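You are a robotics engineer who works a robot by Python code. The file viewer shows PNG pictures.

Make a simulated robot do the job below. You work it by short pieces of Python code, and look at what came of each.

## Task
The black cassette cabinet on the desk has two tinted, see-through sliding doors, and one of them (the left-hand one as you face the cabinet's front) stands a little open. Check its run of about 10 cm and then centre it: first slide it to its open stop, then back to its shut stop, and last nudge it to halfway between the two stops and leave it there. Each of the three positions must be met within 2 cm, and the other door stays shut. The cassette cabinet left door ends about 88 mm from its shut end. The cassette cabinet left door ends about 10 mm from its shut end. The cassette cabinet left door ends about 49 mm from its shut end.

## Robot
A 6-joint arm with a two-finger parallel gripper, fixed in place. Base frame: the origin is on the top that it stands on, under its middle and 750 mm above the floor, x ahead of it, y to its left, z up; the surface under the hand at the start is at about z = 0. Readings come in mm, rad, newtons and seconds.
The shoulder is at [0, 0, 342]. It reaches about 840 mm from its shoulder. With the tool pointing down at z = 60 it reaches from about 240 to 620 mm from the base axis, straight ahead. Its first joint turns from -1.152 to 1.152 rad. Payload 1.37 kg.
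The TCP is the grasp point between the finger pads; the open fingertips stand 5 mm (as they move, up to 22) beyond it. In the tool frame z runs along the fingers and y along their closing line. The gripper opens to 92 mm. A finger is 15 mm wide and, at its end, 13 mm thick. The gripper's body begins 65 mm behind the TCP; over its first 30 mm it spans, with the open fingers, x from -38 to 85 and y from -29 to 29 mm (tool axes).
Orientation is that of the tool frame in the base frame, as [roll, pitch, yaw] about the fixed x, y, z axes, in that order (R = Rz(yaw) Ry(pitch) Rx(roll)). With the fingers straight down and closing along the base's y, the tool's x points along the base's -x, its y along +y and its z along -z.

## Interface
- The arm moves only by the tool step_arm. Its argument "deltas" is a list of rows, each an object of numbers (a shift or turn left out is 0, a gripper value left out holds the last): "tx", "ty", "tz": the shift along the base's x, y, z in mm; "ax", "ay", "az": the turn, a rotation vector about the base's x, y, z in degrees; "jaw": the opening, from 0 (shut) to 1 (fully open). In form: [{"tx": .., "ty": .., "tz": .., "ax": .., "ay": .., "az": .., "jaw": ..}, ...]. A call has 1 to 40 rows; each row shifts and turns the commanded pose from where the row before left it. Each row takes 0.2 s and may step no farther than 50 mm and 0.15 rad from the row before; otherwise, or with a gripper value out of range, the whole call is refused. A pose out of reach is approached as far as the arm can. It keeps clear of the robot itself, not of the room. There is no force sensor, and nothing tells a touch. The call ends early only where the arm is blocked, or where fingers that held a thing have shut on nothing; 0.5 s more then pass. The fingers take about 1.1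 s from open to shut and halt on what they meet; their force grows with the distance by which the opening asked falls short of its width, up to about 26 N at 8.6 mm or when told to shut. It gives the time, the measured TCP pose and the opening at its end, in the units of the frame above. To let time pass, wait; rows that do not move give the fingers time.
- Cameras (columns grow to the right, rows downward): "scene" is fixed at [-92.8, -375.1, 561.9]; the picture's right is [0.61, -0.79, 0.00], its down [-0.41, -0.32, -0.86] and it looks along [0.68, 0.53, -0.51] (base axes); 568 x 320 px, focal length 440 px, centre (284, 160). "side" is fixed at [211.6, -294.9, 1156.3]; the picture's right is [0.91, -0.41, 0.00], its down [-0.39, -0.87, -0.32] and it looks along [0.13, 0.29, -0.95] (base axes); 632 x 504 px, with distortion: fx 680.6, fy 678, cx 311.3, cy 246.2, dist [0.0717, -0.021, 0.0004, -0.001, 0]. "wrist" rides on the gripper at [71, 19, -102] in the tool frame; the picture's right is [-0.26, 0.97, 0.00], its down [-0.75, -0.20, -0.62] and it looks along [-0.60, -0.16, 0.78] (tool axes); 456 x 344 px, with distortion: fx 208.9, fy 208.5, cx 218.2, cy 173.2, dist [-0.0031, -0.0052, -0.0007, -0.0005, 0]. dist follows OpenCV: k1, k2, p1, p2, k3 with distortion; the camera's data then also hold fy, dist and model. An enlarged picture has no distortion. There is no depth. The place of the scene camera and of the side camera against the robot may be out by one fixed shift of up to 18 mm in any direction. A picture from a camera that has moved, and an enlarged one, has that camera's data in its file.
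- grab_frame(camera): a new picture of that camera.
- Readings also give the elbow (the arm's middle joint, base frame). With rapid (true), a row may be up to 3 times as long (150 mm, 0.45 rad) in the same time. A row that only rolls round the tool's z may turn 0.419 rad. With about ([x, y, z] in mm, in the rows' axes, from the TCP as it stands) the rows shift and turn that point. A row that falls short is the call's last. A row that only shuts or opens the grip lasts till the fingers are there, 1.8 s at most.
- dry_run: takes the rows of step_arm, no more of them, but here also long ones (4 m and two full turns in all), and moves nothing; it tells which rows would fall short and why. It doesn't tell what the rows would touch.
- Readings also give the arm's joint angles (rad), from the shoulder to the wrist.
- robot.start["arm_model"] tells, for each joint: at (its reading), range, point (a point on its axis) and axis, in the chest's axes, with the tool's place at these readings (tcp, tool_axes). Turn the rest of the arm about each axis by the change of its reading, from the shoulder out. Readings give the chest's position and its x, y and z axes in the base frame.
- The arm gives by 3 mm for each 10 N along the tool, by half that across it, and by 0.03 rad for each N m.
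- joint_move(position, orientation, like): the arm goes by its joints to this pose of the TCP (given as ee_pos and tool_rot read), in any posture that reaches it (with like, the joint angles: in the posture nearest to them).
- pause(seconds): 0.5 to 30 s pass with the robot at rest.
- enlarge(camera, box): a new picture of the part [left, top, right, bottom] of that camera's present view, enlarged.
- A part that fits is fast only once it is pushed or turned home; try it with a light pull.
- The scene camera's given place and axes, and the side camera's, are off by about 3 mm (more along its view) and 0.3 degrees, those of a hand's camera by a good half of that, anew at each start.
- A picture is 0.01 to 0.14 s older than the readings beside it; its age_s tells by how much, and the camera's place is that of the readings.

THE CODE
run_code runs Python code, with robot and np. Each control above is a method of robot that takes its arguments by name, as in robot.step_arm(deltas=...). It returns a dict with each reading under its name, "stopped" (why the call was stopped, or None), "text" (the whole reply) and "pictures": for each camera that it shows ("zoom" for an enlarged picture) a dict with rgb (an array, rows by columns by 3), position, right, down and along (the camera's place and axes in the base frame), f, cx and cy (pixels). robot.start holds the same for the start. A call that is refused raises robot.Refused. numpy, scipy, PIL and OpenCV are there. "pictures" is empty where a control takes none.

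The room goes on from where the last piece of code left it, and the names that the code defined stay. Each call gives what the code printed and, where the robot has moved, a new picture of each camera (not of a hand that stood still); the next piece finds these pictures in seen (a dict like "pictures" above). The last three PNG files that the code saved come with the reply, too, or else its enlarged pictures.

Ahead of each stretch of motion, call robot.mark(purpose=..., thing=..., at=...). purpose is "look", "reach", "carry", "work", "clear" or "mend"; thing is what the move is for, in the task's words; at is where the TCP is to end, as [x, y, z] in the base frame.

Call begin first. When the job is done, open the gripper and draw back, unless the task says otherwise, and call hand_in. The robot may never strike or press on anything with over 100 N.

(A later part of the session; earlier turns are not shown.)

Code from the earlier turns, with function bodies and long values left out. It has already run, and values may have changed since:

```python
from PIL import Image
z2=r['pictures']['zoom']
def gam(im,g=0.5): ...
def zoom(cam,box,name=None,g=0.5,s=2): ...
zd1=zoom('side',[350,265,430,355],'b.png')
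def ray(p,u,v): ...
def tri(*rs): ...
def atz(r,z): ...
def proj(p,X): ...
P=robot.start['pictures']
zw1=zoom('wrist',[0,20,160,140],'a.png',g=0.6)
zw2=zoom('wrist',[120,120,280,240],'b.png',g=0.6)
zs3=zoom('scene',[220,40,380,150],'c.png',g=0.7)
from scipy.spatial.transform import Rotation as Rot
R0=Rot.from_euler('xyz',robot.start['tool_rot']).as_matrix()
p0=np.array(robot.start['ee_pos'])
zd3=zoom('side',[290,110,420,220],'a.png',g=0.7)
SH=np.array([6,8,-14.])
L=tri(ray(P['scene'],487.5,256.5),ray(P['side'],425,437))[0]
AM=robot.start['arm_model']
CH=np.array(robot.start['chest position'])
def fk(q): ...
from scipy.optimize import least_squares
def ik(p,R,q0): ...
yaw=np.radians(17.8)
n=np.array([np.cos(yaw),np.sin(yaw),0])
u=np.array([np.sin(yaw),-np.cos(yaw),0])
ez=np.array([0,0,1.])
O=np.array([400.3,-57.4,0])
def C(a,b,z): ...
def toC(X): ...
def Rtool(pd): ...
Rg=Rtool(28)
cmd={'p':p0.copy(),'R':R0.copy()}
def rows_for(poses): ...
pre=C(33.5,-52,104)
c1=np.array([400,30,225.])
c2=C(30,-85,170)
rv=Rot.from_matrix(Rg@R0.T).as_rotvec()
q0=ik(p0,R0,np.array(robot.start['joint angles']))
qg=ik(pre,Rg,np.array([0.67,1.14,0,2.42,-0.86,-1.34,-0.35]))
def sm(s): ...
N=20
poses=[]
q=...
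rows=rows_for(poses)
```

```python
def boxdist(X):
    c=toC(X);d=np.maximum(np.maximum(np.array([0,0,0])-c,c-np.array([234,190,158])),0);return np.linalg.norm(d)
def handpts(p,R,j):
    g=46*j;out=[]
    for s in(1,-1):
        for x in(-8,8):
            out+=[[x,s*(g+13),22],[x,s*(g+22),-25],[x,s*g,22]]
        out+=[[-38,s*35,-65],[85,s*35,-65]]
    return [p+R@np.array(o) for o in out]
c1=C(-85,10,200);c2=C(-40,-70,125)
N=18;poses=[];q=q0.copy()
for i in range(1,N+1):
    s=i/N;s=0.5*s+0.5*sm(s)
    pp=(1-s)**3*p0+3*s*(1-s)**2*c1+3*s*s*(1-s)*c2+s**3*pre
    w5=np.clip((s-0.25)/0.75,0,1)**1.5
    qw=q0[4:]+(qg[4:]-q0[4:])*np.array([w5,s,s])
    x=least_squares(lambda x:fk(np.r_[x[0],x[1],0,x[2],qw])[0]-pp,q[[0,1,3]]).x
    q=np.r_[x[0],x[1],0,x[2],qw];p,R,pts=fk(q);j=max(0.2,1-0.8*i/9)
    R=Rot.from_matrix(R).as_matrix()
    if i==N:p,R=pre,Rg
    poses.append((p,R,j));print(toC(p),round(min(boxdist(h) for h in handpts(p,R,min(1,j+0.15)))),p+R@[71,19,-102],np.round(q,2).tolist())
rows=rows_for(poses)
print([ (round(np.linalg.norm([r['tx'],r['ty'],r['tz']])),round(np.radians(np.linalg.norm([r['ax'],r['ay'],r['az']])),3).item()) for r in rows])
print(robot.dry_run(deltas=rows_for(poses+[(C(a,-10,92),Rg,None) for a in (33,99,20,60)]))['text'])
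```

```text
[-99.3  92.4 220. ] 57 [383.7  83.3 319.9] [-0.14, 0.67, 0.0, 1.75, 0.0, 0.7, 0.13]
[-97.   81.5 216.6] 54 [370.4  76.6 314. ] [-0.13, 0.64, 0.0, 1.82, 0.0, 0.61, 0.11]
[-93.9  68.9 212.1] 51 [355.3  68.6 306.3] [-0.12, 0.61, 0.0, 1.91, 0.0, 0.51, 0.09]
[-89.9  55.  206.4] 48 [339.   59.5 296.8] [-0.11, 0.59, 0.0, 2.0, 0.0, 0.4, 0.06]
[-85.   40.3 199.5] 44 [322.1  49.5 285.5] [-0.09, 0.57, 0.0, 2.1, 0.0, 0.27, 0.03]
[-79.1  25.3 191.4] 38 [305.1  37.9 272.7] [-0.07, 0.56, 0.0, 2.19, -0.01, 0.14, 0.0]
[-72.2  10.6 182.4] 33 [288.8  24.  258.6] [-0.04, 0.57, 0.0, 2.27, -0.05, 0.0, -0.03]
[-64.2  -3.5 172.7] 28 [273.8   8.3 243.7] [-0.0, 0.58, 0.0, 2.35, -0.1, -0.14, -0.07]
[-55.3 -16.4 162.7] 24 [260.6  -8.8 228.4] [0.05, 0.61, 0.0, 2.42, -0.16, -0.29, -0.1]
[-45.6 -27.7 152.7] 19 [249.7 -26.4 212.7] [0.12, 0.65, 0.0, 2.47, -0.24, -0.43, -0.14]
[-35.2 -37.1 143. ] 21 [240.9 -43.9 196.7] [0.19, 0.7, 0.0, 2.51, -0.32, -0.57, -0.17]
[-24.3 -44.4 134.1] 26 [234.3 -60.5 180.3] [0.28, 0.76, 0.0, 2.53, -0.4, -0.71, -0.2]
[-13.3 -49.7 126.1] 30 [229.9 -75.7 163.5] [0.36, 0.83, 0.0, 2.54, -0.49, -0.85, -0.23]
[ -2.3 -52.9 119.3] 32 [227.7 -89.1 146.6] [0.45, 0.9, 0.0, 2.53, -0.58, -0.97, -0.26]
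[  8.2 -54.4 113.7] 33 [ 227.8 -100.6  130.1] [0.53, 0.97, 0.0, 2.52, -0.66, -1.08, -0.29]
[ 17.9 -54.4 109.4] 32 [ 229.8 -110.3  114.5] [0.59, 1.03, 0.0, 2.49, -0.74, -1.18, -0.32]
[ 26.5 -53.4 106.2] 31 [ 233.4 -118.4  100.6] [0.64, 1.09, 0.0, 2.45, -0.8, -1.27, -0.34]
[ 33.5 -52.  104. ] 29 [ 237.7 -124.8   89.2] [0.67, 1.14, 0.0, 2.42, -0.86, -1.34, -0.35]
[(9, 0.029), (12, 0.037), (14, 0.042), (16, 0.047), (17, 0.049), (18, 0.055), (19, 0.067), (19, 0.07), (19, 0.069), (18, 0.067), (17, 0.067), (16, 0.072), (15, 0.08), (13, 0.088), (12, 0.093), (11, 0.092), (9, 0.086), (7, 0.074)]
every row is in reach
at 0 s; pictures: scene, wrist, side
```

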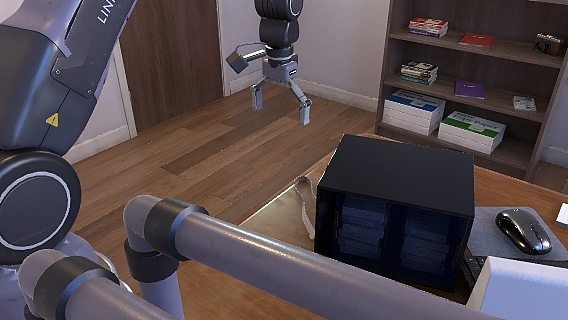

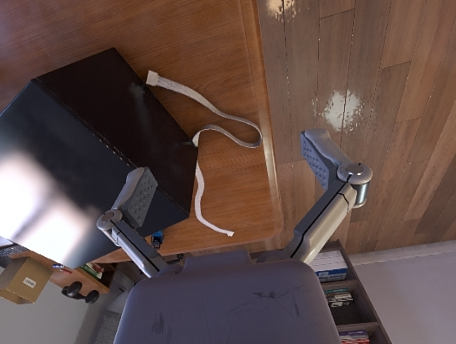

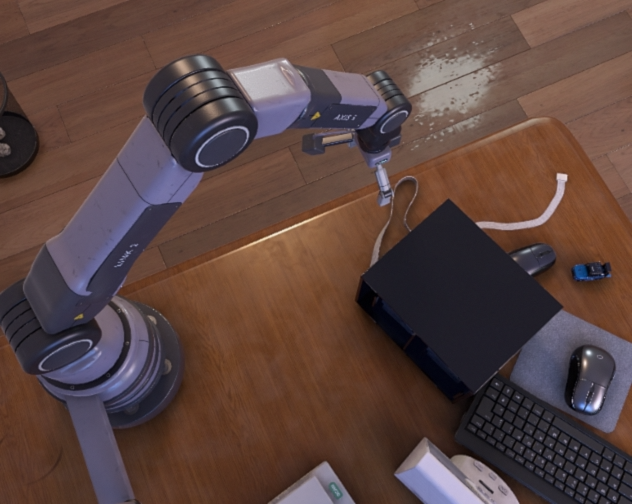

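```python
c1=C(-88,6,205);c2=C(-42,-70,128)
N=16;poses=[];q=q0.copy();ok=True
for i in range(1,N+1):
    s=i/N;s=0.5*s+0.5*sm(s)
    pp=(1-s)**3*p0+3*s*(1-s)**2*c1+3*s*s*(1-s)*c2+s**3*pre
    w5=np.clip((s-0.3)/0.7,0,1)**1.5
    qw=q0[4:]+(qg[4:]-q0[4:])*np.array([w5,s,s])
    x=least_squares(lambda x:fk(np.r_[x[0],x[1],0,x[2],qw])[0]-pp,q[[0,1,3]]).x
    q=np.r_[x[0],x[1],0,x[2],qw];p,R,pts=fk(q);j=max(0.2,1-0.8*i/7)
    R=Rot.from_matrix(R).as_matrix()
    if i==N:p,R=pre,Rg
    cl=min(boxdist(h) for h in handpts(p,R,min(1,j+0.15))); ok&=cl>18 and q[3]<2.555
    poses.append((p,R,j));print(round(cl),np.round(q,2).tolist())
t=robot.dry_run(deltas=rows_for(poses))['text'];print(t,ok)
def go(poses):
    r=robot.step_arm(deltas=rows_for(poses));cmd['p'],cmd['R']=poses[-1][0].copy(),poses[-1][1].copy()
    print(r['text']);print('cab',toC(r['ee_pos']),'cmd',toC(cmd['p']));return r
if ok and 'every row is in reach' in t:
    robot.mark(purpose='reach',thing='cassette cabinet left door handle',at=pre.tolist())
    r=go(poses)
```

```text
57 [-0.14, 0.66, 0.0, 1.76, 0.0, 0.69, 0.13]
55 [-0.13, 0.63, 0.0, 1.85, 0.0, 0.59, 0.11]
54 [-0.12, 0.6, 0.0, 1.95, 0.0, 0.47, 0.08]
50 [-0.1, 0.57, 0.0, 2.06, 0.0, 0.34, 0.05]
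46 [-0.08, 0.56, 0.0, 2.16, 0.0, 0.19, 0.01]
41 [-0.05, 0.55, 0.0, 2.26, -0.01, 0.04, -0.02]
35 [-0.01, 0.57, 0.0, 2.35, -0.06, -0.12, -0.06]
26 [0.04, 0.6, 0.0, 2.43, -0.13, -0.29, -0.1]
22 [0.11, 0.65, 0.0, 2.49, -0.21, -0.45, -0.14]
24 [0.2, 0.71, 0.0, 2.53, -0.31, -0.61, -0.18]
29 [0.3, 0.78, 0.0, 2.55, -0.41, -0.76, -0.22]
32 [0.4, 0.86, 0.0, 2.55, -0.51, -0.91, -0.25]
33 [0.49, 0.94, 0.0, 2.53, -0.61, -1.04, -0.28]
32 [0.57, 1.01, 0.0, 2.5, -0.71, -1.16, -0.31]
31 [0.63, 1.08, 0.0, 2.46, -0.79, -1.26, -0.33]
29 [0.67, 1.14, 0.0, 2.42, -0.86, -1.34, -0.35]
every row is in reach True
clock: 3.6
ee_pos: [360.3, -104.3, 103.8]
tool_rot: [-3.133, 1.08, -2.824]
finger_gap: 18.3
joint angles: [0.67, 1.133, 0.0, 2.421, -0.853, -1.333, -0.353]
elbow: [264.8, -209.7, 466.0]
joints allow a turn about the tool's z of: [3.316, -2.618]
chest position: [0.7, -0.1, 341.7]
chest axes: [[1.0, 0.0, 0.0], [0.0, 1.0, 0.0], [0.0, 0.0, 1.0]]
cab [ 32.4 -52.4 103.8] cmd [ 33.5 -52.  104. ]
at 4 s; pictures: scene, wrist, side
```

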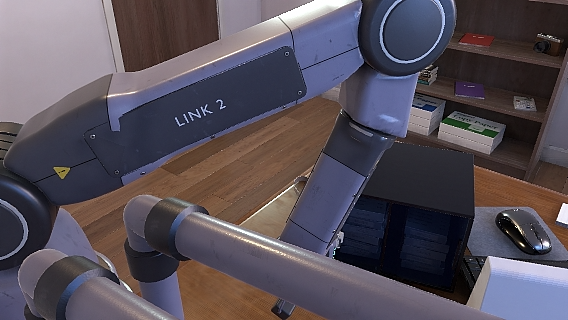

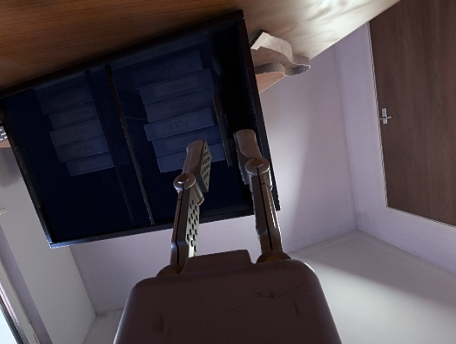

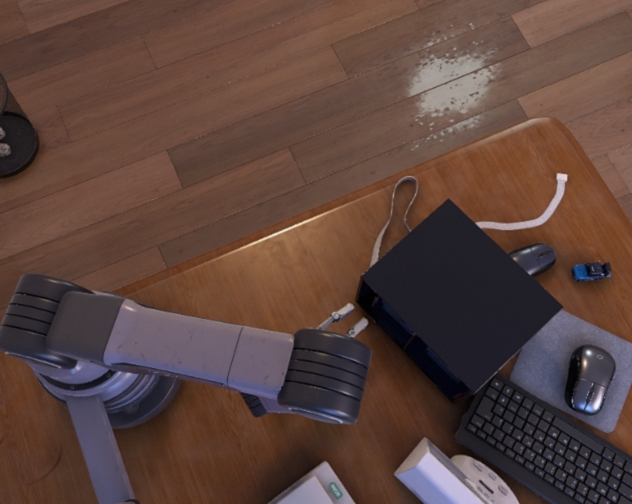

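```python
r1=r
w1=zoom('wrist',[165,75,285,185],'a.png',g=0.45)
w2=zoom('wrist',[0,0,300,260],'b.png',g=0.45,s=3)
d1=zoom('side',[320,265,410,350],'c.png',g=0.55)
```

```text
a.png {'f': 656.7, 'cx': 206.4, 'cy': 309.5}
b.png {'f': 273.1, 'cx': 319.7, 'cy': 231.4}
c.png {'f': 4028.8, 'cx': -1.6, 'cy': -111.6}
at 4 s; pictures: a.png, b.png, c.png
```

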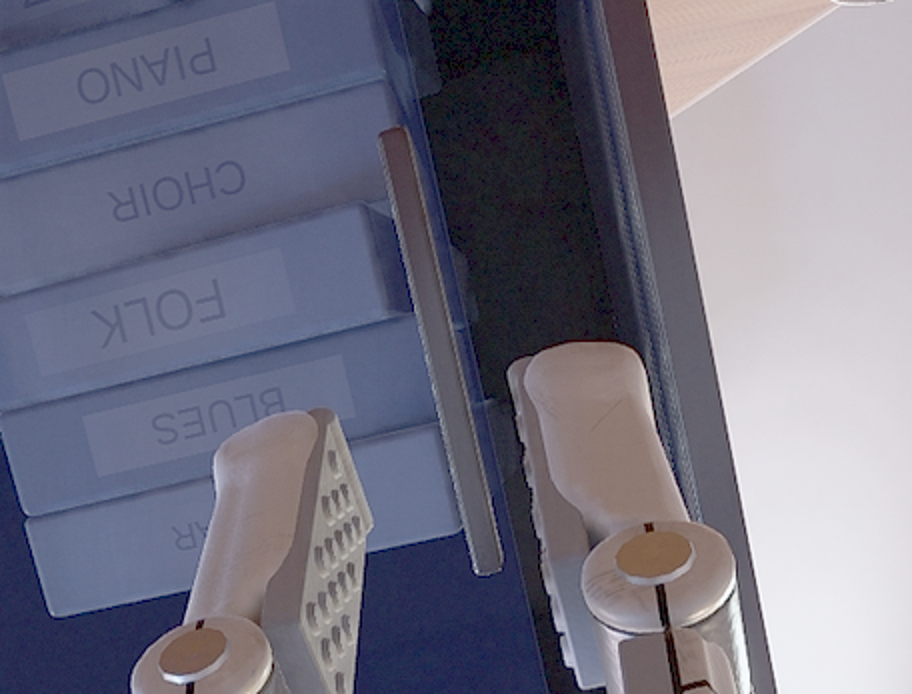

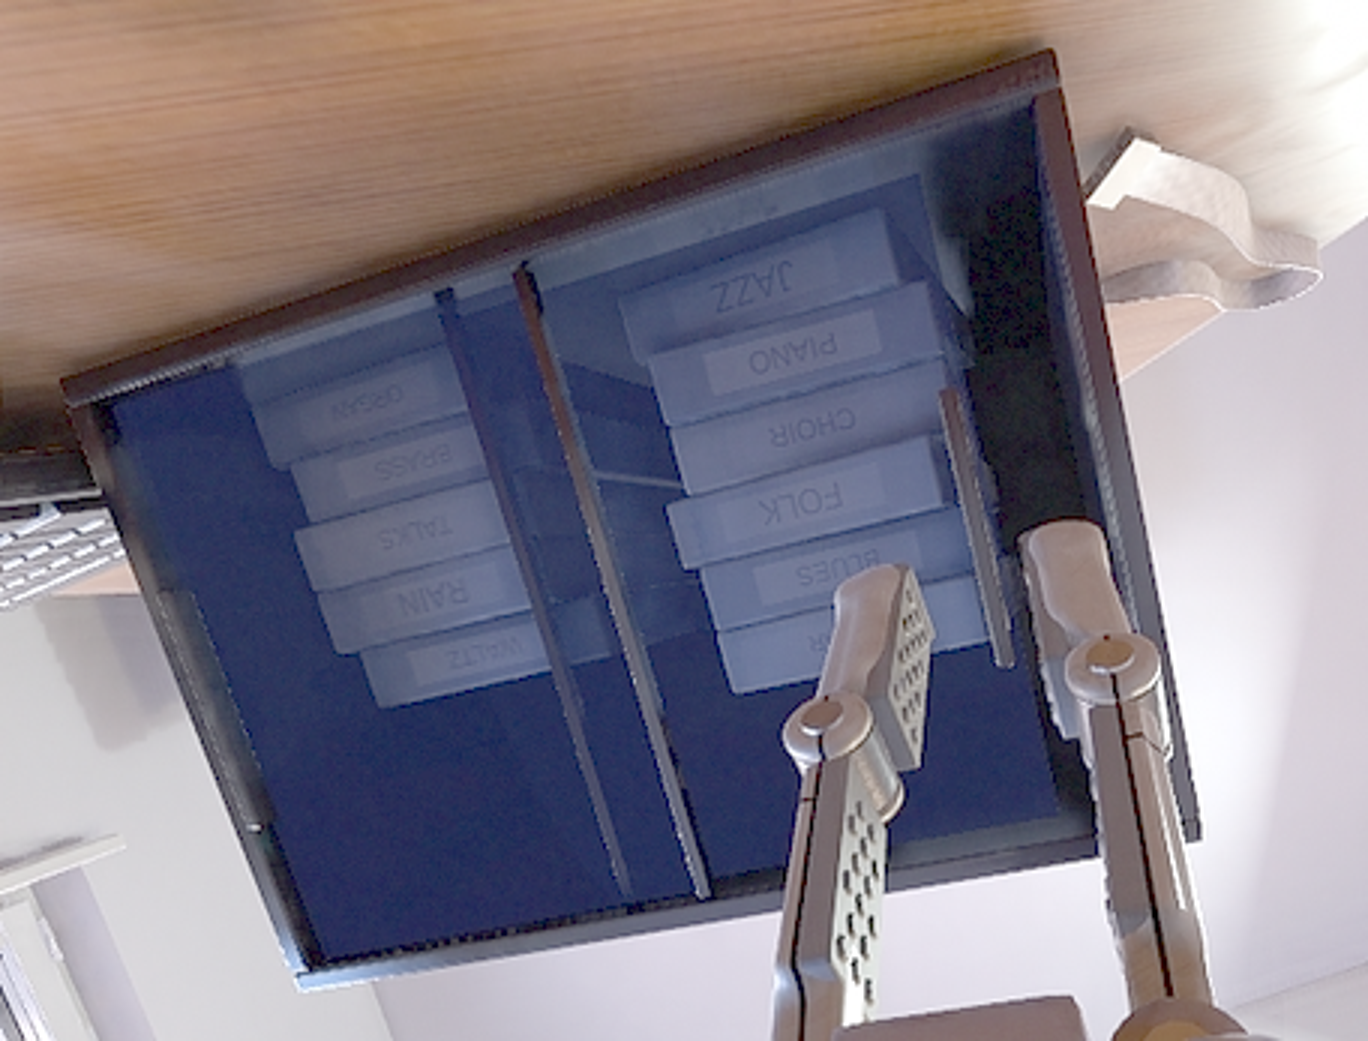

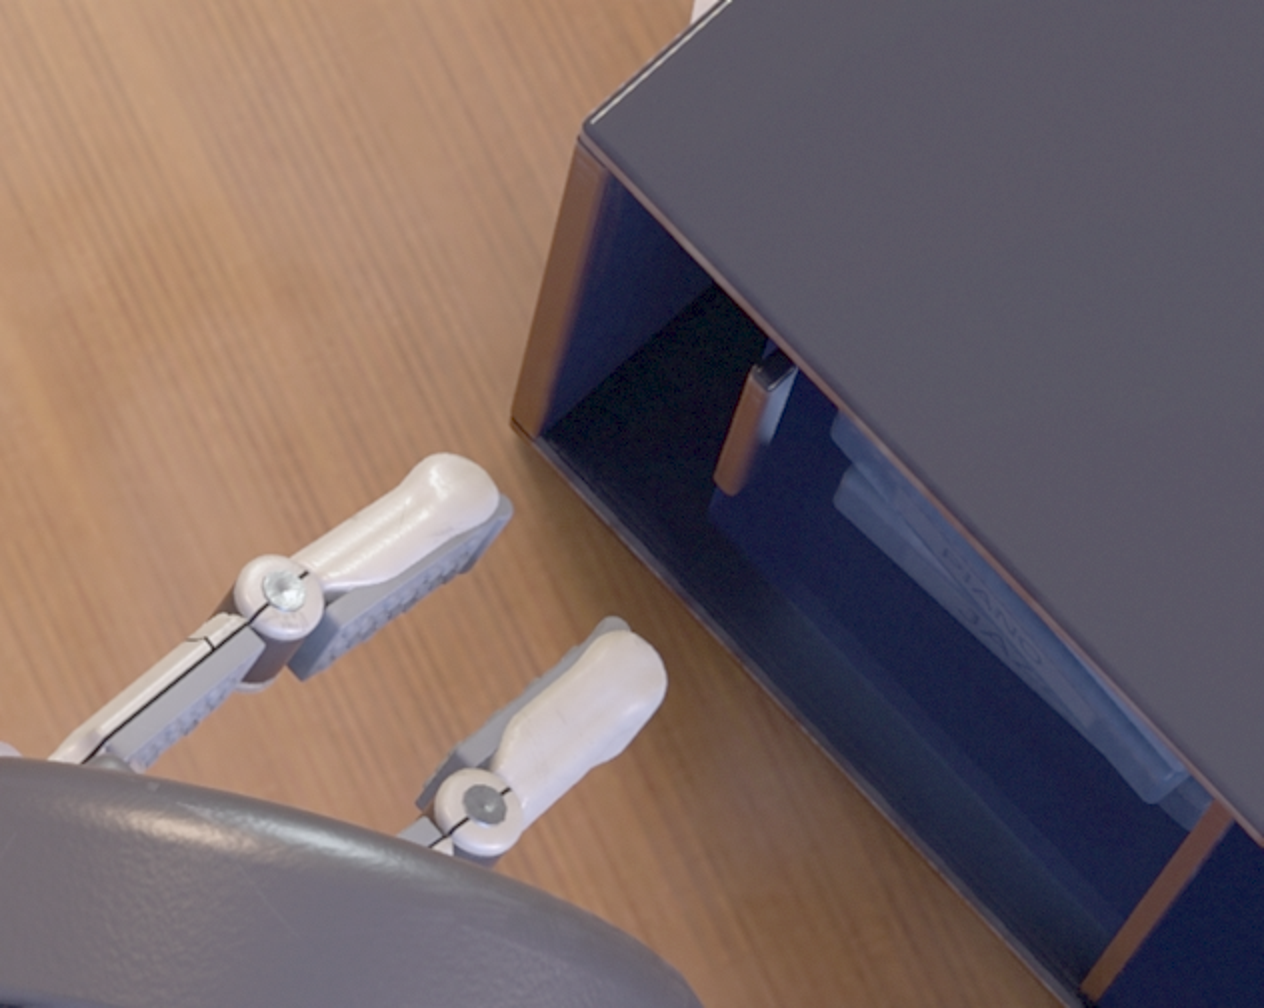

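```python
def pose(r): return np.array(r['ee_pos']),Rot.from_euler('xyz',r['tool_rot']).as_matrix()
p1,R1=pose(r1)
def onplane(r,pt,nn): o,d=r; return o+d*((pt-o)@nn)/(d@nn)
tl=lambda X:R1.T@(X-p1)
for nm,uv,y in(('R low',(328,409),-9.15),('R up',(372,528),-9.15)):
    print(nm,tl(onplane(ray(w1,uv[0]/2,uv[1]/2),p1+R1@[0,y,0],R1[:,1])))
for nm,uv,x in(('R low',(328,409),7.5),('R up',(372,528),-7.5),('L low',(508,362),7.5),('Lout',(646,358),6),('Rout',(213,455),6)):
    print(nm,tl(onplane(ray(w1,uv[0]/2,uv[1]/2),p1+R1@[x,0,0],R1[:,0])))
print('BL',toC(atz(ray(w2,1054/3,46/3),0)),'BR',toC(atz(ray(w2,59/3,380/3),0)))
# joint fit: side shift from points seen by wrist (two places) and side
obs={'BL':[ray(w2,1054/3,46/3),ray(zw1,656/2,169/2)],'TL':[ray(w2,1203/3,840/3),ray(zw1,190/2,346/2)]}
for k,v in obs.items(): X,e=tri(*v);print(k,toC(X),np.round(e,1))
pairs={'BL':(ray(w2,1054/3,46/3),ray(d1,510/2,427/2)),
'TL':(ray(w2,1203/3,840/3),ray(d1,581/2,126/2)),
'BR':(ray(w2,59/3,380/3),ray(z2,404,483)),
'TR':(ray(w2,298/3,991/3),ray(z2,470,452)),
'Htop':(ray(w1,488/2,574/2),ray(d1,759/2,379/2)),
'Hbot':(ray(w1,391/2,128/2),ray(d1,724/2,489/2)),
'midtop':(ray(w2,703/3,898/3),ray(zd1,912/2,765/2)),
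'midbot':(ray(w2,519/3,270/3),ray(zd1,786/2,944/2)),
'Rup':(ray(w1,372/2,528/2),ray(d1,607/2,617/2))}
known={'BL':tri(*obs['BL'])[0],'TL':tri(*obs['TL'])[0],'Rup':onplane(pairs['Rup'][0],p1+R1@[-7.5,0,0],R1[:,0])}
for k,X in known.items():
    o,d=pairs[k][1]; print(k,'shift',X-atz((o+[0,0,-14],d),X[2]))
for k,(a,b) in pairs.items():
    X,e=tri(a,(b[0]+SH,b[1]));print(k,toC(X),np.round(e,1), tl(X))
```

```text
R low [ 3.6 -9.2 23.6]
R up [-13.2  -9.1  24.5]
R low [ 7.5 -7.5 16.2]
R up [-7.5 -7.3 15.9]
L low [ 7.5 11.2 16.9]
Lout [ 6.  24.3 13.8]
Rout [  6.  -20.4  15.2]
BL [-2.9  6.7  0. ] BR [241.6   6.8   0. ]
BL [-1.9  0.4  3.4] [0.4 0.4]
TL [ -1.9  -0.2 161.7] [0.5 0.5]
BL shift [ 6.  12.7 -0. ]
TL shift [ 6.  12.3  0. ]
Rup shift [ 0.4 10.5 -0. ]
BL [ 0.2 -1.1  3.6] [2.4 2.4] [64.1 32.6 92.4]
TL [  0.4  -1.6 161.2] [1.8 1.8] [-74.7  31.9  17.7]
BR [235.    1.5   2.6] [0. 0.] [  64.5 -202.1   95.7]
TR [234.9  -0.4 161.1] [0.5 0.5] [ -74.4 -202.6   19.3]
Htop [ 34.    3.8 116. ] [1.5 1.5] [-37.2  -1.5  43.8]
Hbot [34.1  4.1 55.9] [2.1 2.1] [15.6 -1.4 72.4]
midtop [117.2  -0.1 155.3] [1.4 1.4] [-69.8 -84.9  22.1]
midbot [117.4   3.    9.5] [1.5 1.5] [ 57.3 -84.6  93.5]
Rup [ 42.2 -30.  103.2] [1.6 1.6] [-10.   -9.8  20.1]
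at 4 s; pictures: none, as the robot has not moved
```

```python
def sray(p,a,b): o,d=ray(p,a,b);return o+SH,d
print('door corner',toC(tri(ray(w2,918/3,174/3),sray(d1,711/2,518/2))[0]), toC(atz(sray(d1,711/2,518/2),10)))
for uv in((797,368),(770,438),(770,390),(738,490)): print(uv,toC(onplane(sray(d1,uv[0]/2,uv[1]/2),C(36,0,0),u)))
for nm,pp,uv,nn,s in(('hL',w1,(503,570),4,2),('hR',w1,(473,574),4,2),('hLb',w1,(406,128),4,2),('hRb',w1,(377,132),4,2),('wall in',w1,(628,100),0,2),('wall out',w1,(667,100),0,2),
  ('door edge',w1,(528,590),13,2),('strip L',w2,(617,590),1,3),('strip R',w2,(604,592),1,3),('rear strip L',w2,(549,600),9,3),('rear strip R',w2,(532,602),9,3)):
    print(nm,toC(onplane(ray(pp,uv[0]/s,uv[1]/s),C(0,nn,0),n)))
for nm,uv,z in(('hL',(750,372),116),('hR',(770,390),116),('wall out',(579,140),155),('wall in',(610,172),155),('strip L',(1213,802),155),('strip R',(1234,823),155),('L pad',(512,503),103),('R pad',(607,617),103),('L outer',(420,460),103),('R outer',(660,705),103),('Rtip',(650,645),102),('Ltip',(480,467),102)):
    print(nm,toC(atz(sray(d1,uv[0]/2,uv[1]/2),z)))
d2=zoom('side',[362,285,392,315],'a.png',g=0.5)
s2=zoom('scene',[330,180,480,300],'b.png',g=0.5)
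w3=zoom('wrist',[80,50,180,140],'c.png',g=0.45)
```

```text
door corner [30.6  9.7 12.7] [32.6  9.9 10. ]
(797, 368) [ 36.   11.7 102.2]
(770, 438) [36.  11.6 63.6]
(770, 390) [ 36.    6.6 103.9]
(738, 490) [36.   8.1 43. ]
hL [ 30.4   4.  116.1]
hR [ 34.5   4.  115.8]
hLb [30.1  4.  56.7]
hRb [33.9  4.  56.3]
wall in [ 2.1 -0.  61.2]
wall out [-2.5  0.  62.4]
door edge [ 28.3  13.  121. ]
strip L [114.4   1.   80.3]
strip R [117.6   1.   80. ]
rear strip L [136.6   9.   78.3]
rear strip R [141.    9.   77.8]
hL [ 34.    3.4 116. ]
hR [ 37.5   3.7 116. ]
wall out [  2.3  -1.3 155. ]
wall in [  8.   -1.3 155. ]
strip L [116.9  -1.  155. ]
strip R [120.5  -0.9 155. ]
L pad [ 24.3 -29.2 103. ]
R pad [ 43.8 -30.3 103. ]
L outer [ 11.9 -34.3 103. ]
R outer [ 57.  -33.2 103. ]
Rtip [ 50.2 -28.5 102. ]
Ltip [ 17.8 -28.8 102. ]
a.png {'f': 10658.6, 'cx': -711.9, 'cy': -592.5}
b.png {'f': 1172.3, 'cx': -38.7, 'cy': -53.3}
c.png {'f': 800.0, 'cx': 566.5, 'cy': 474.1}
at 4 s; pictures: a.png, b.png, c.png
```

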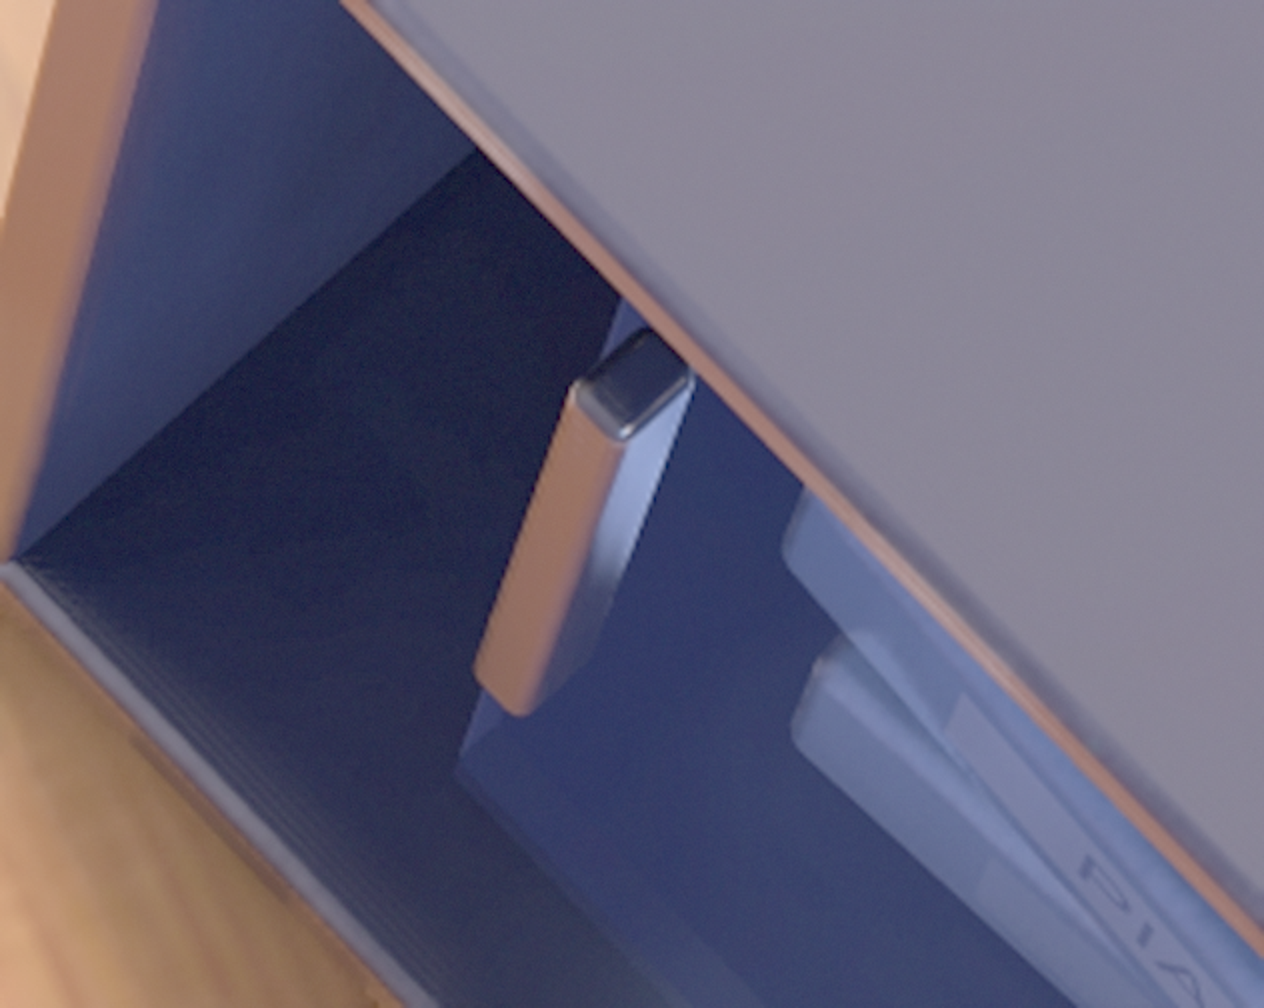

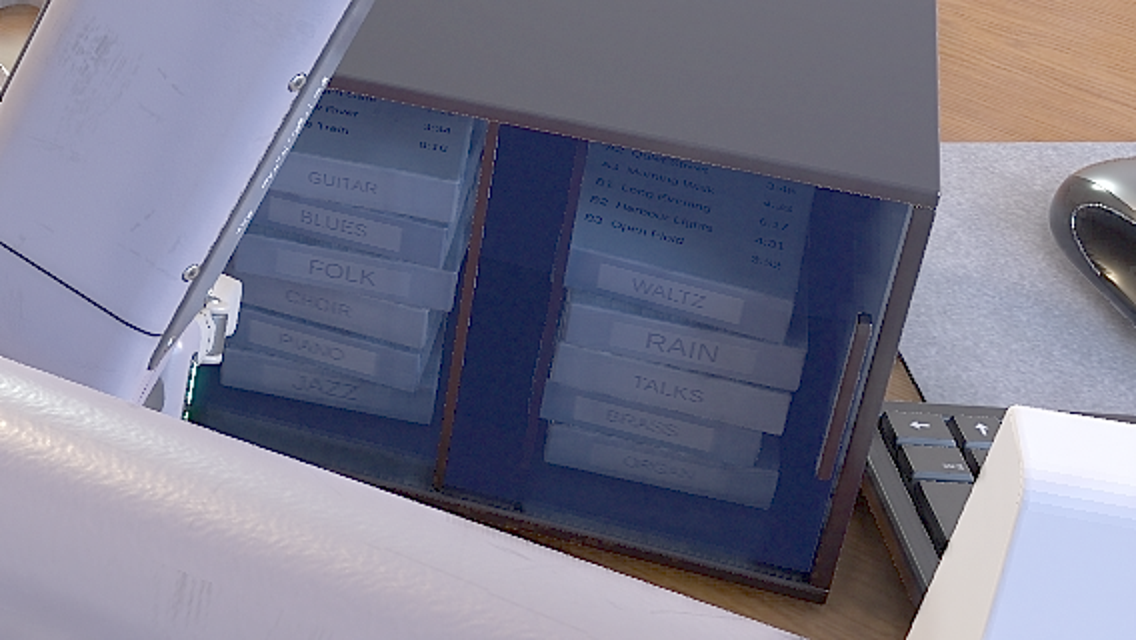

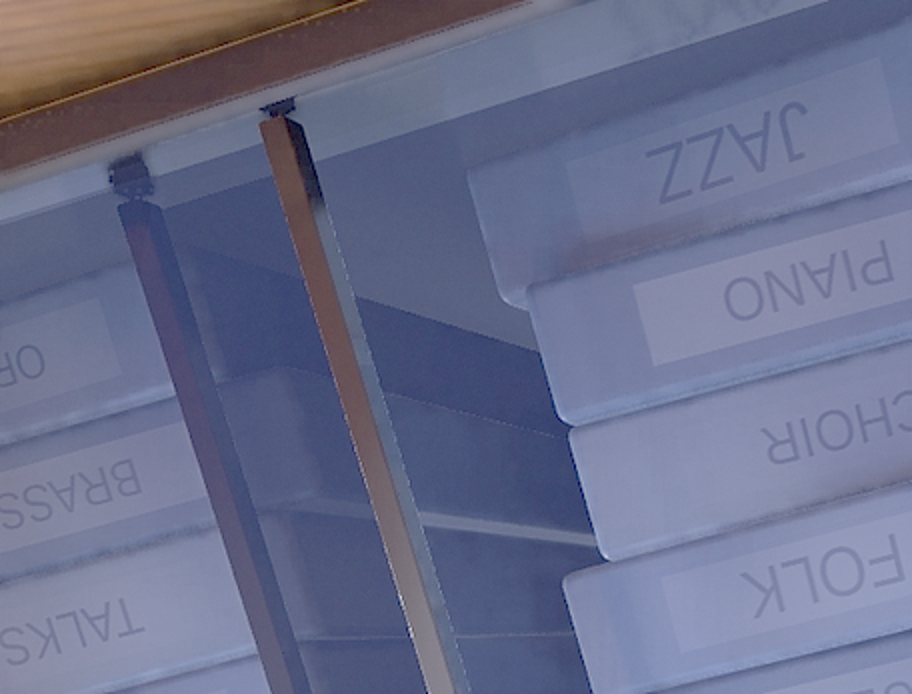

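```python
for uv in((571,388),(622,441),(696,380),(646,327)): print(toC(atz(sray(d2,uv[0]/2,uv[1]/2),116)))
def line(p,R=None,N=5,j=None):
    a,Ra=cmd['p'],cmd['R'];R=Ra if R is None else R;rv=Rot.from_matrix(R@Ra.T).as_rotvec();out=[]
    for i in range(1,N+1):
        s=i/N;s=0.25*s+0.75*sm(s);out.append((a+(p-a)*s,Rot.from_rotvec(rv*s).as_matrix()@Ra,j))
    return out
Rg2=Rtool(21);G=C(34.7,-15.2,92)
ps=line(G,Rg2,6)
t=robot.dry_run(deltas=rows_for(ps+[(C(a,-15,92),Rg2,None) for a in (100,20,59)]+[(C(59,-65,115),Rg2,None)]))['text'];print(t)
if 'every row is in reach' in t:
    robot.mark(purpose='reach',thing='cassette cabinet left door handle',at=G.tolist())
    r2=go(ps)
    w4=zoom('wrist',[165,85,285,205],'a.png',g=0.45)
    d4=zoom('side',[345,275,405,335],'b.png',g=0.55)
    s4=zoom('scene',[305,178,400,268],'c.png')
```

```text
[ 34.    3.5 116. ]
[ 37.6   3.5 116. ]
[ 37.8   8.4 116. ]
[ 34.2   8.4 116. ]
every row is in reach
clock: 5.1
ee_pos: [397.3, -94.5, 92.2]
tool_rot: [-3.133, 1.2, -2.823]
finger_gap: 18.3
joint angles: [0.59, 1.223, 0.0, 2.3, -0.826, -1.449, -0.302]
elbow: [287.7, -190.8, 433.5]
joints allow a turn about the tool's z of: [3.316, -2.618]
chest position: [0.7, -0.1, 341.7]
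chest axes: [[1.0, 0.0, 0.0], [0.0, 1.0, 0.0], [0.0, 0.0, 1.0]]
cab [ 34.4 -14.2  92.2] cmd [ 34.7 -15.2  92. ]
a.png {'f': 602.4, 'cx': 208.2, 'cy': 254.8}
b.png {'f': 5704.8, 'cx': -217.5, 'cy': -242.0}
c.png {'f': 1563.0, 'cx': 40.4, 'cy': -64.0}
at 5 s; pictures: scene, wrist, side, a.png, b.png, c.png
```

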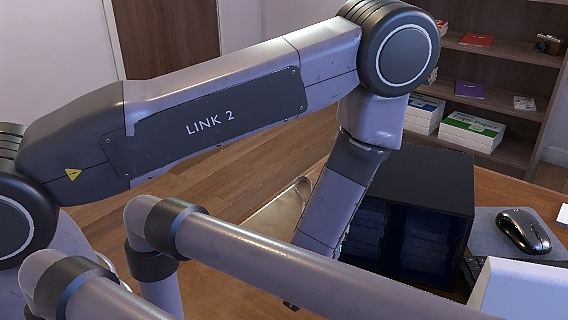

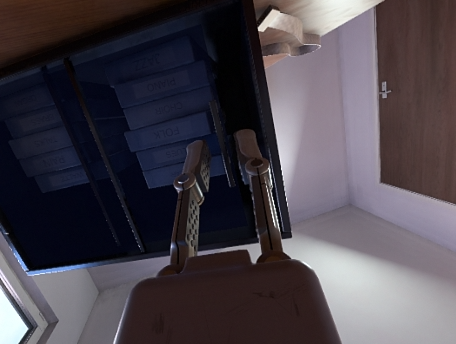

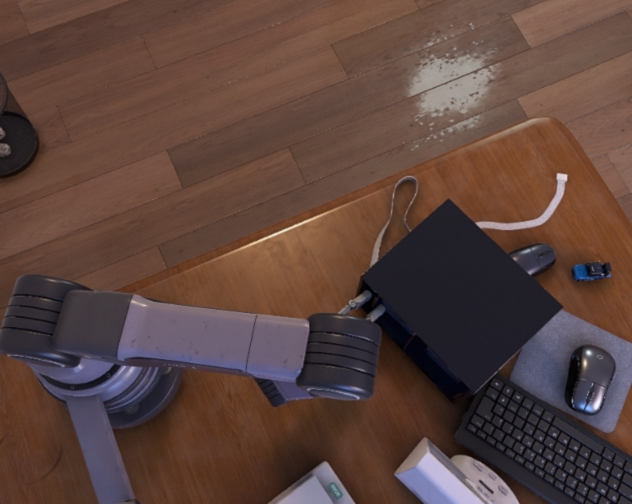

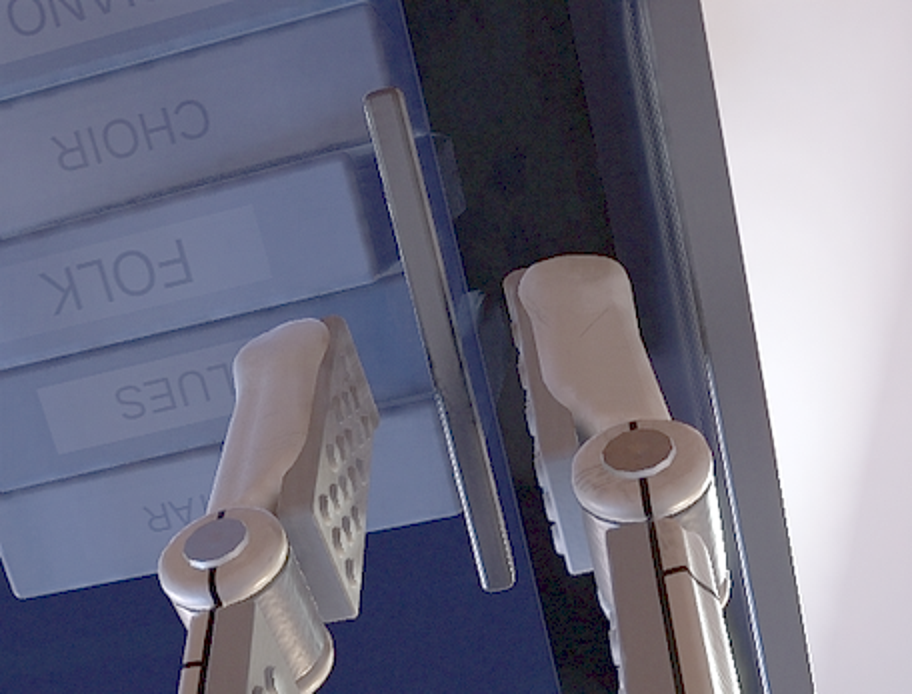

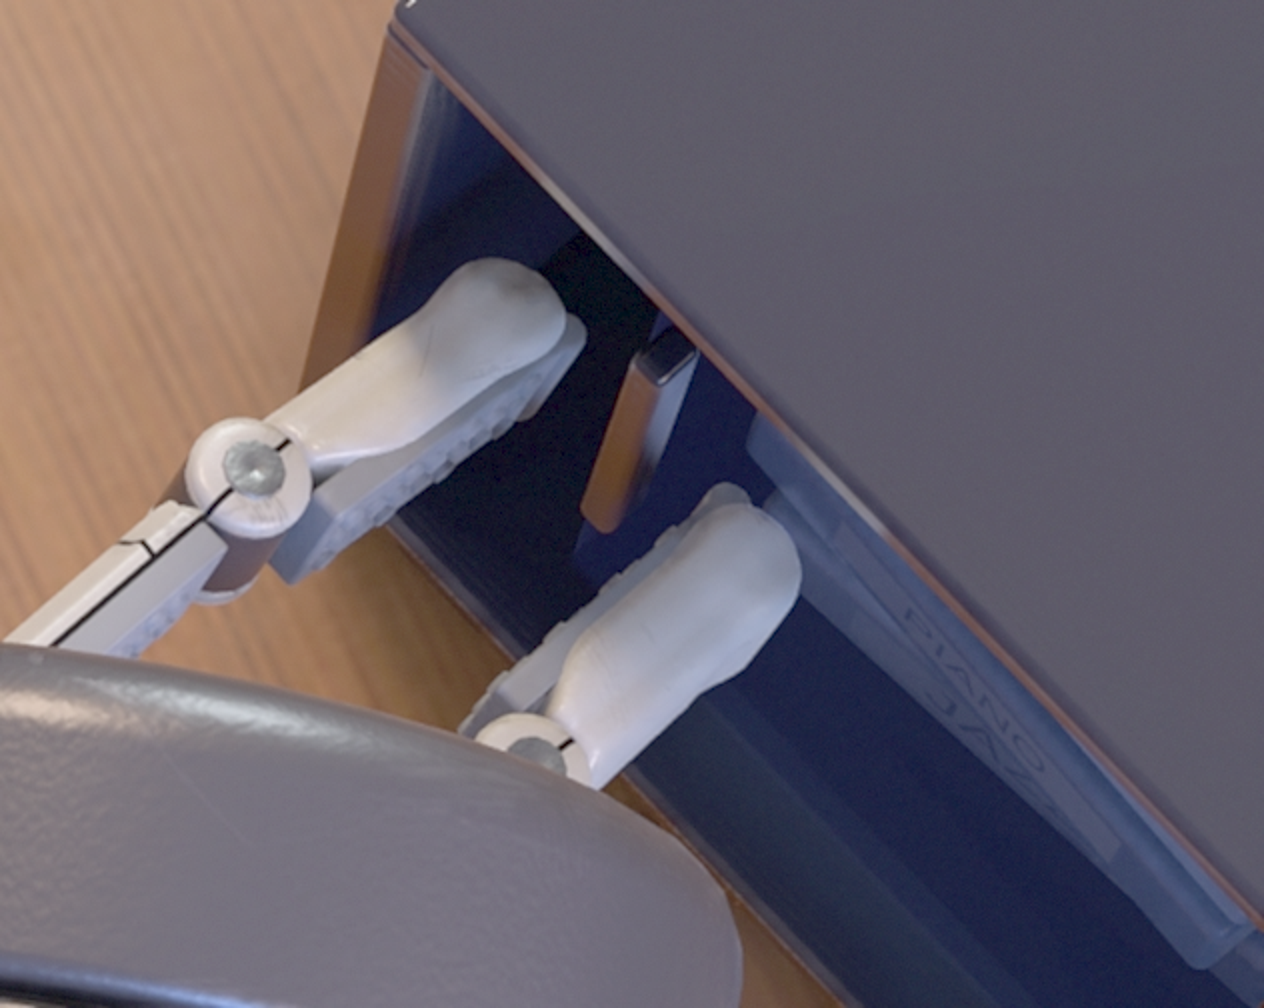

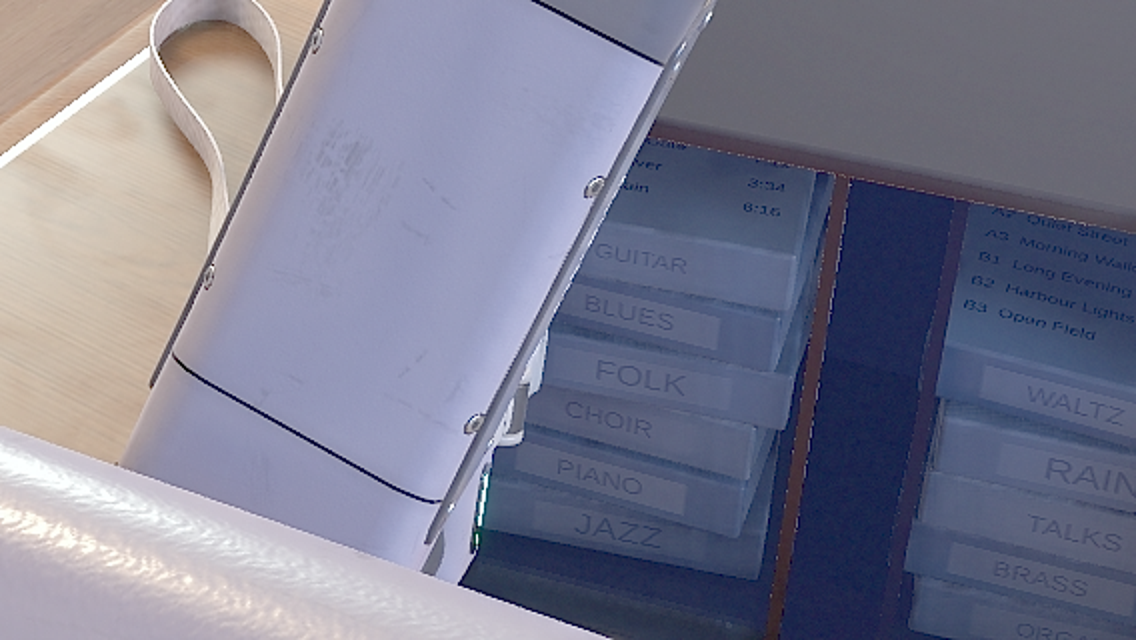

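```python
for nm,uv,z in(('Lpad',(584,324),94),('Rpad',(730,483),94),('Rtip',(785,528),93),('Ltip',(540,275),93),('Hfront',(646,372),116),('Hback',(686,338),116)):
    print(nm,toC(atz(sray(d4,uv[0]/2,uv[1]/2),z)))
for nm,a,b in (('Rup',(379,420),(730,483)),('Htop',(498,590),(646,372)),('Hbot',(381,90),(597,525))):
    X,e=tri(ray(w4,a[0]/2,a[1]/2),sray(d4,b[0]/2,b[1]/2));print(nm,toC(X),np.round(e,1))
```

```text
Lpad [25.8  7.7 94. ]
Rpad [46.1  7.3 94. ]
Rtip [52.6  8.4 93. ]
Ltip [19.4  8.1 93. ]
Hfront [ 35.8   3.5 116. ]
Hback [ 35.9   8.5 116. ]
Rup [44.6  8.  91.9] [1.3 1.3]
Htop [ 34.6   3.8 115.1] [1. 1.]
Hbot [34.7  4.3 55.2] [1.6 1.6]
at 5 s; pictures: none, as the robot has not moved
```

```python
robot.mark(purpose='reach',thing='cassette cabinet left door handle',at=G.tolist())
r3=robot.step_arm(deltas=[{'jaw':0.0}]);print(r3['text'],toC(r3['ee_pos']))
w5=zoom('wrist',[165,85,285,205],'a.png',g=0.45)
d5=zoom('side',[345,275,405,335],'b.png',g=0.55)
```

```text
clock: 6.1
ee_pos: [397.3, -94.6, 92.1]
tool_rot: [-3.139, 1.204, -2.827]
finger_gap: 4.2
joint angles: [0.59, 1.227, 0.0, 2.299, -0.829, -1.456, -0.302]
elbow: [286.9, -194.0, 435.4]
joints allow a turn about the tool's z of: [3.316, -2.618]
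chest position: [0.7, -0.1, 341.7]
chest axes: [[1.0, 0.0, 0.0], [0.0, 1.0, 0.0], [0.0, 0.0, 1.0]] [ 34.5 -14.2  92.1]
a.png {'f': 602.4, 'cx': 208.2, 'cy': 254.8}
b.png {'f': 5704.8, 'cx': -217.5, 'cy': -242.0}
at 6 s; pictures: scene, wrist, side, a.png, b.png
```

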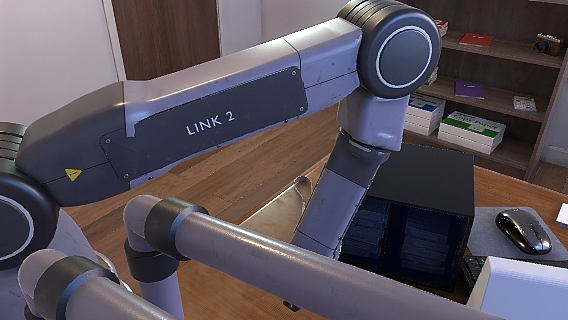

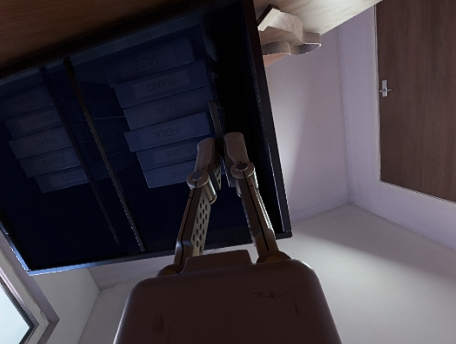

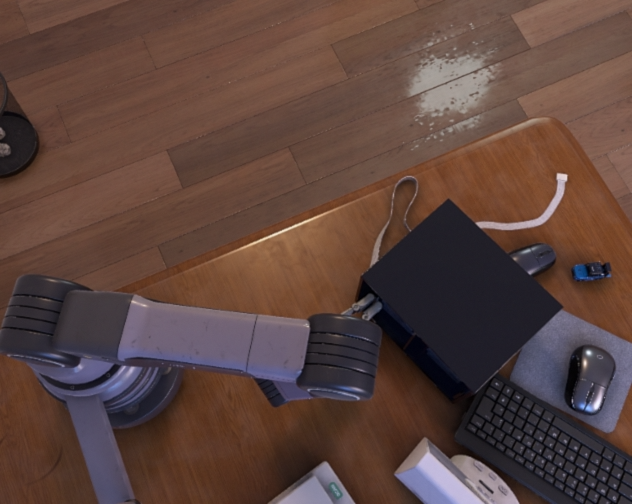

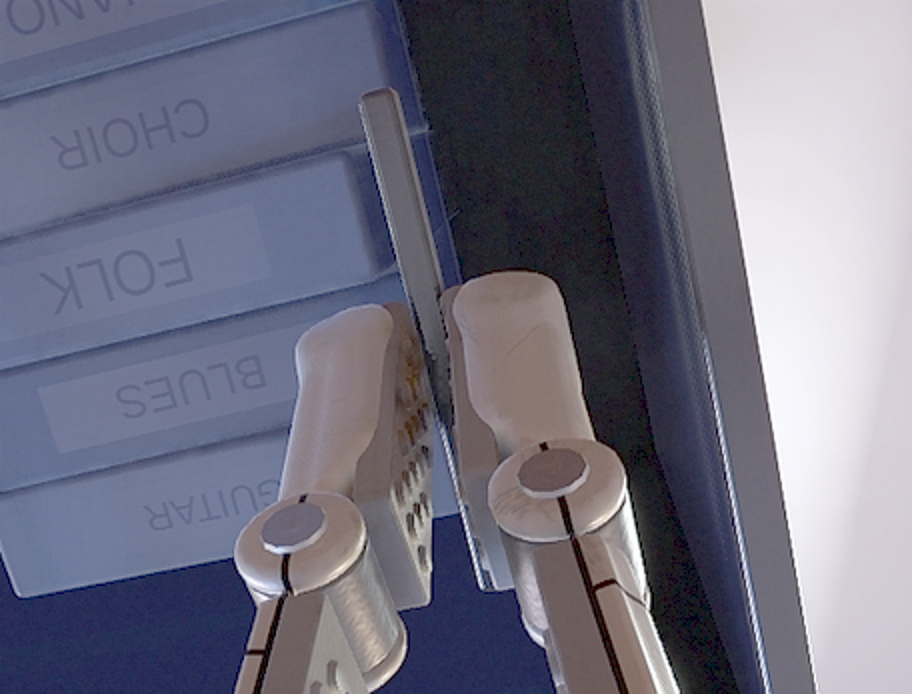

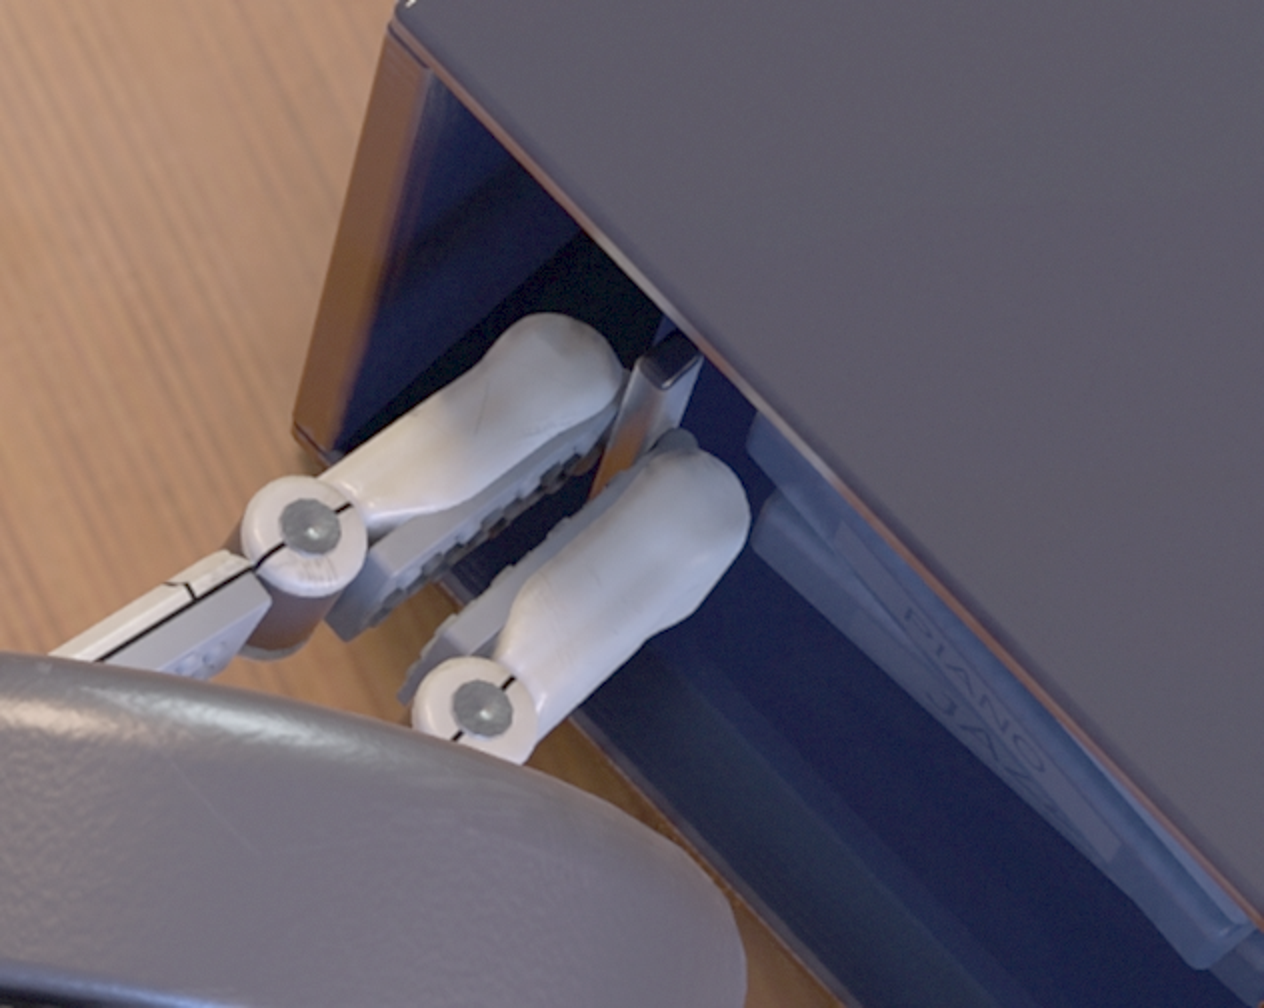

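```python
for nm,uv,z in(('Lout',(497,340),92),('Rout',(738,560),90),('H',(651,377),116)):
    print(nm,toC(atz(sray(d5,uv[0]/2,uv[1]/2),z)))
A=C(34.7+64,-15.1,92)
robot.mark(purpose='work',thing='cassette cabinet left door: slide to its open stop',at=A.tolist())
r4=go(line(A,N=10))
w6=zoom('wrist',[150,85,300,205],'a.png',g=0.45)
w6b=zoom('wrist',[0,0,456,300],'b.png',g=0.45,s=3)
s6=zoom('scene',[330,180,480,300],'c.png',g=0.5)
```

```text
Lout [21.1  0.9 92. ]
Rout [51.6  3.7 90. ]
H [ 36.4   3.5 116. ]
clock: 8.4
ee_pos: [416.9, -155.9, 92.0]
tool_rot: [-3.141, 1.202, -2.827]
finger_gap: 4.2
joint angles: [0.712, 1.197, 0.0, 2.129, -0.974, -1.302, -0.164]
elbow: [264.0, -226.7, 445.8]
joints allow a turn about the tool's z of: [3.142, -2.793]
chest position: [0.7, -0.1, 341.7]
chest axes: [[1.0, 0.0, 0.0], [0.0, 1.0, 0.0], [0.0, 0.0, 1.0]]
cab [ 98.9 -14.3  92. ] cmd [ 98.7 -15.1  92. ]
a.png {'f': 601.6, 'cx': 208.1, 'cy': 254.7}
b.png {'f': 203.5, 'cx': 216.9, 'cy': 183.2}
c.png {'f': 1172.3, 'cx': -38.7, 'cy': -53.3}
at 8 s; pictures: scene, wrist, side, a.png, b.png, c.png
```

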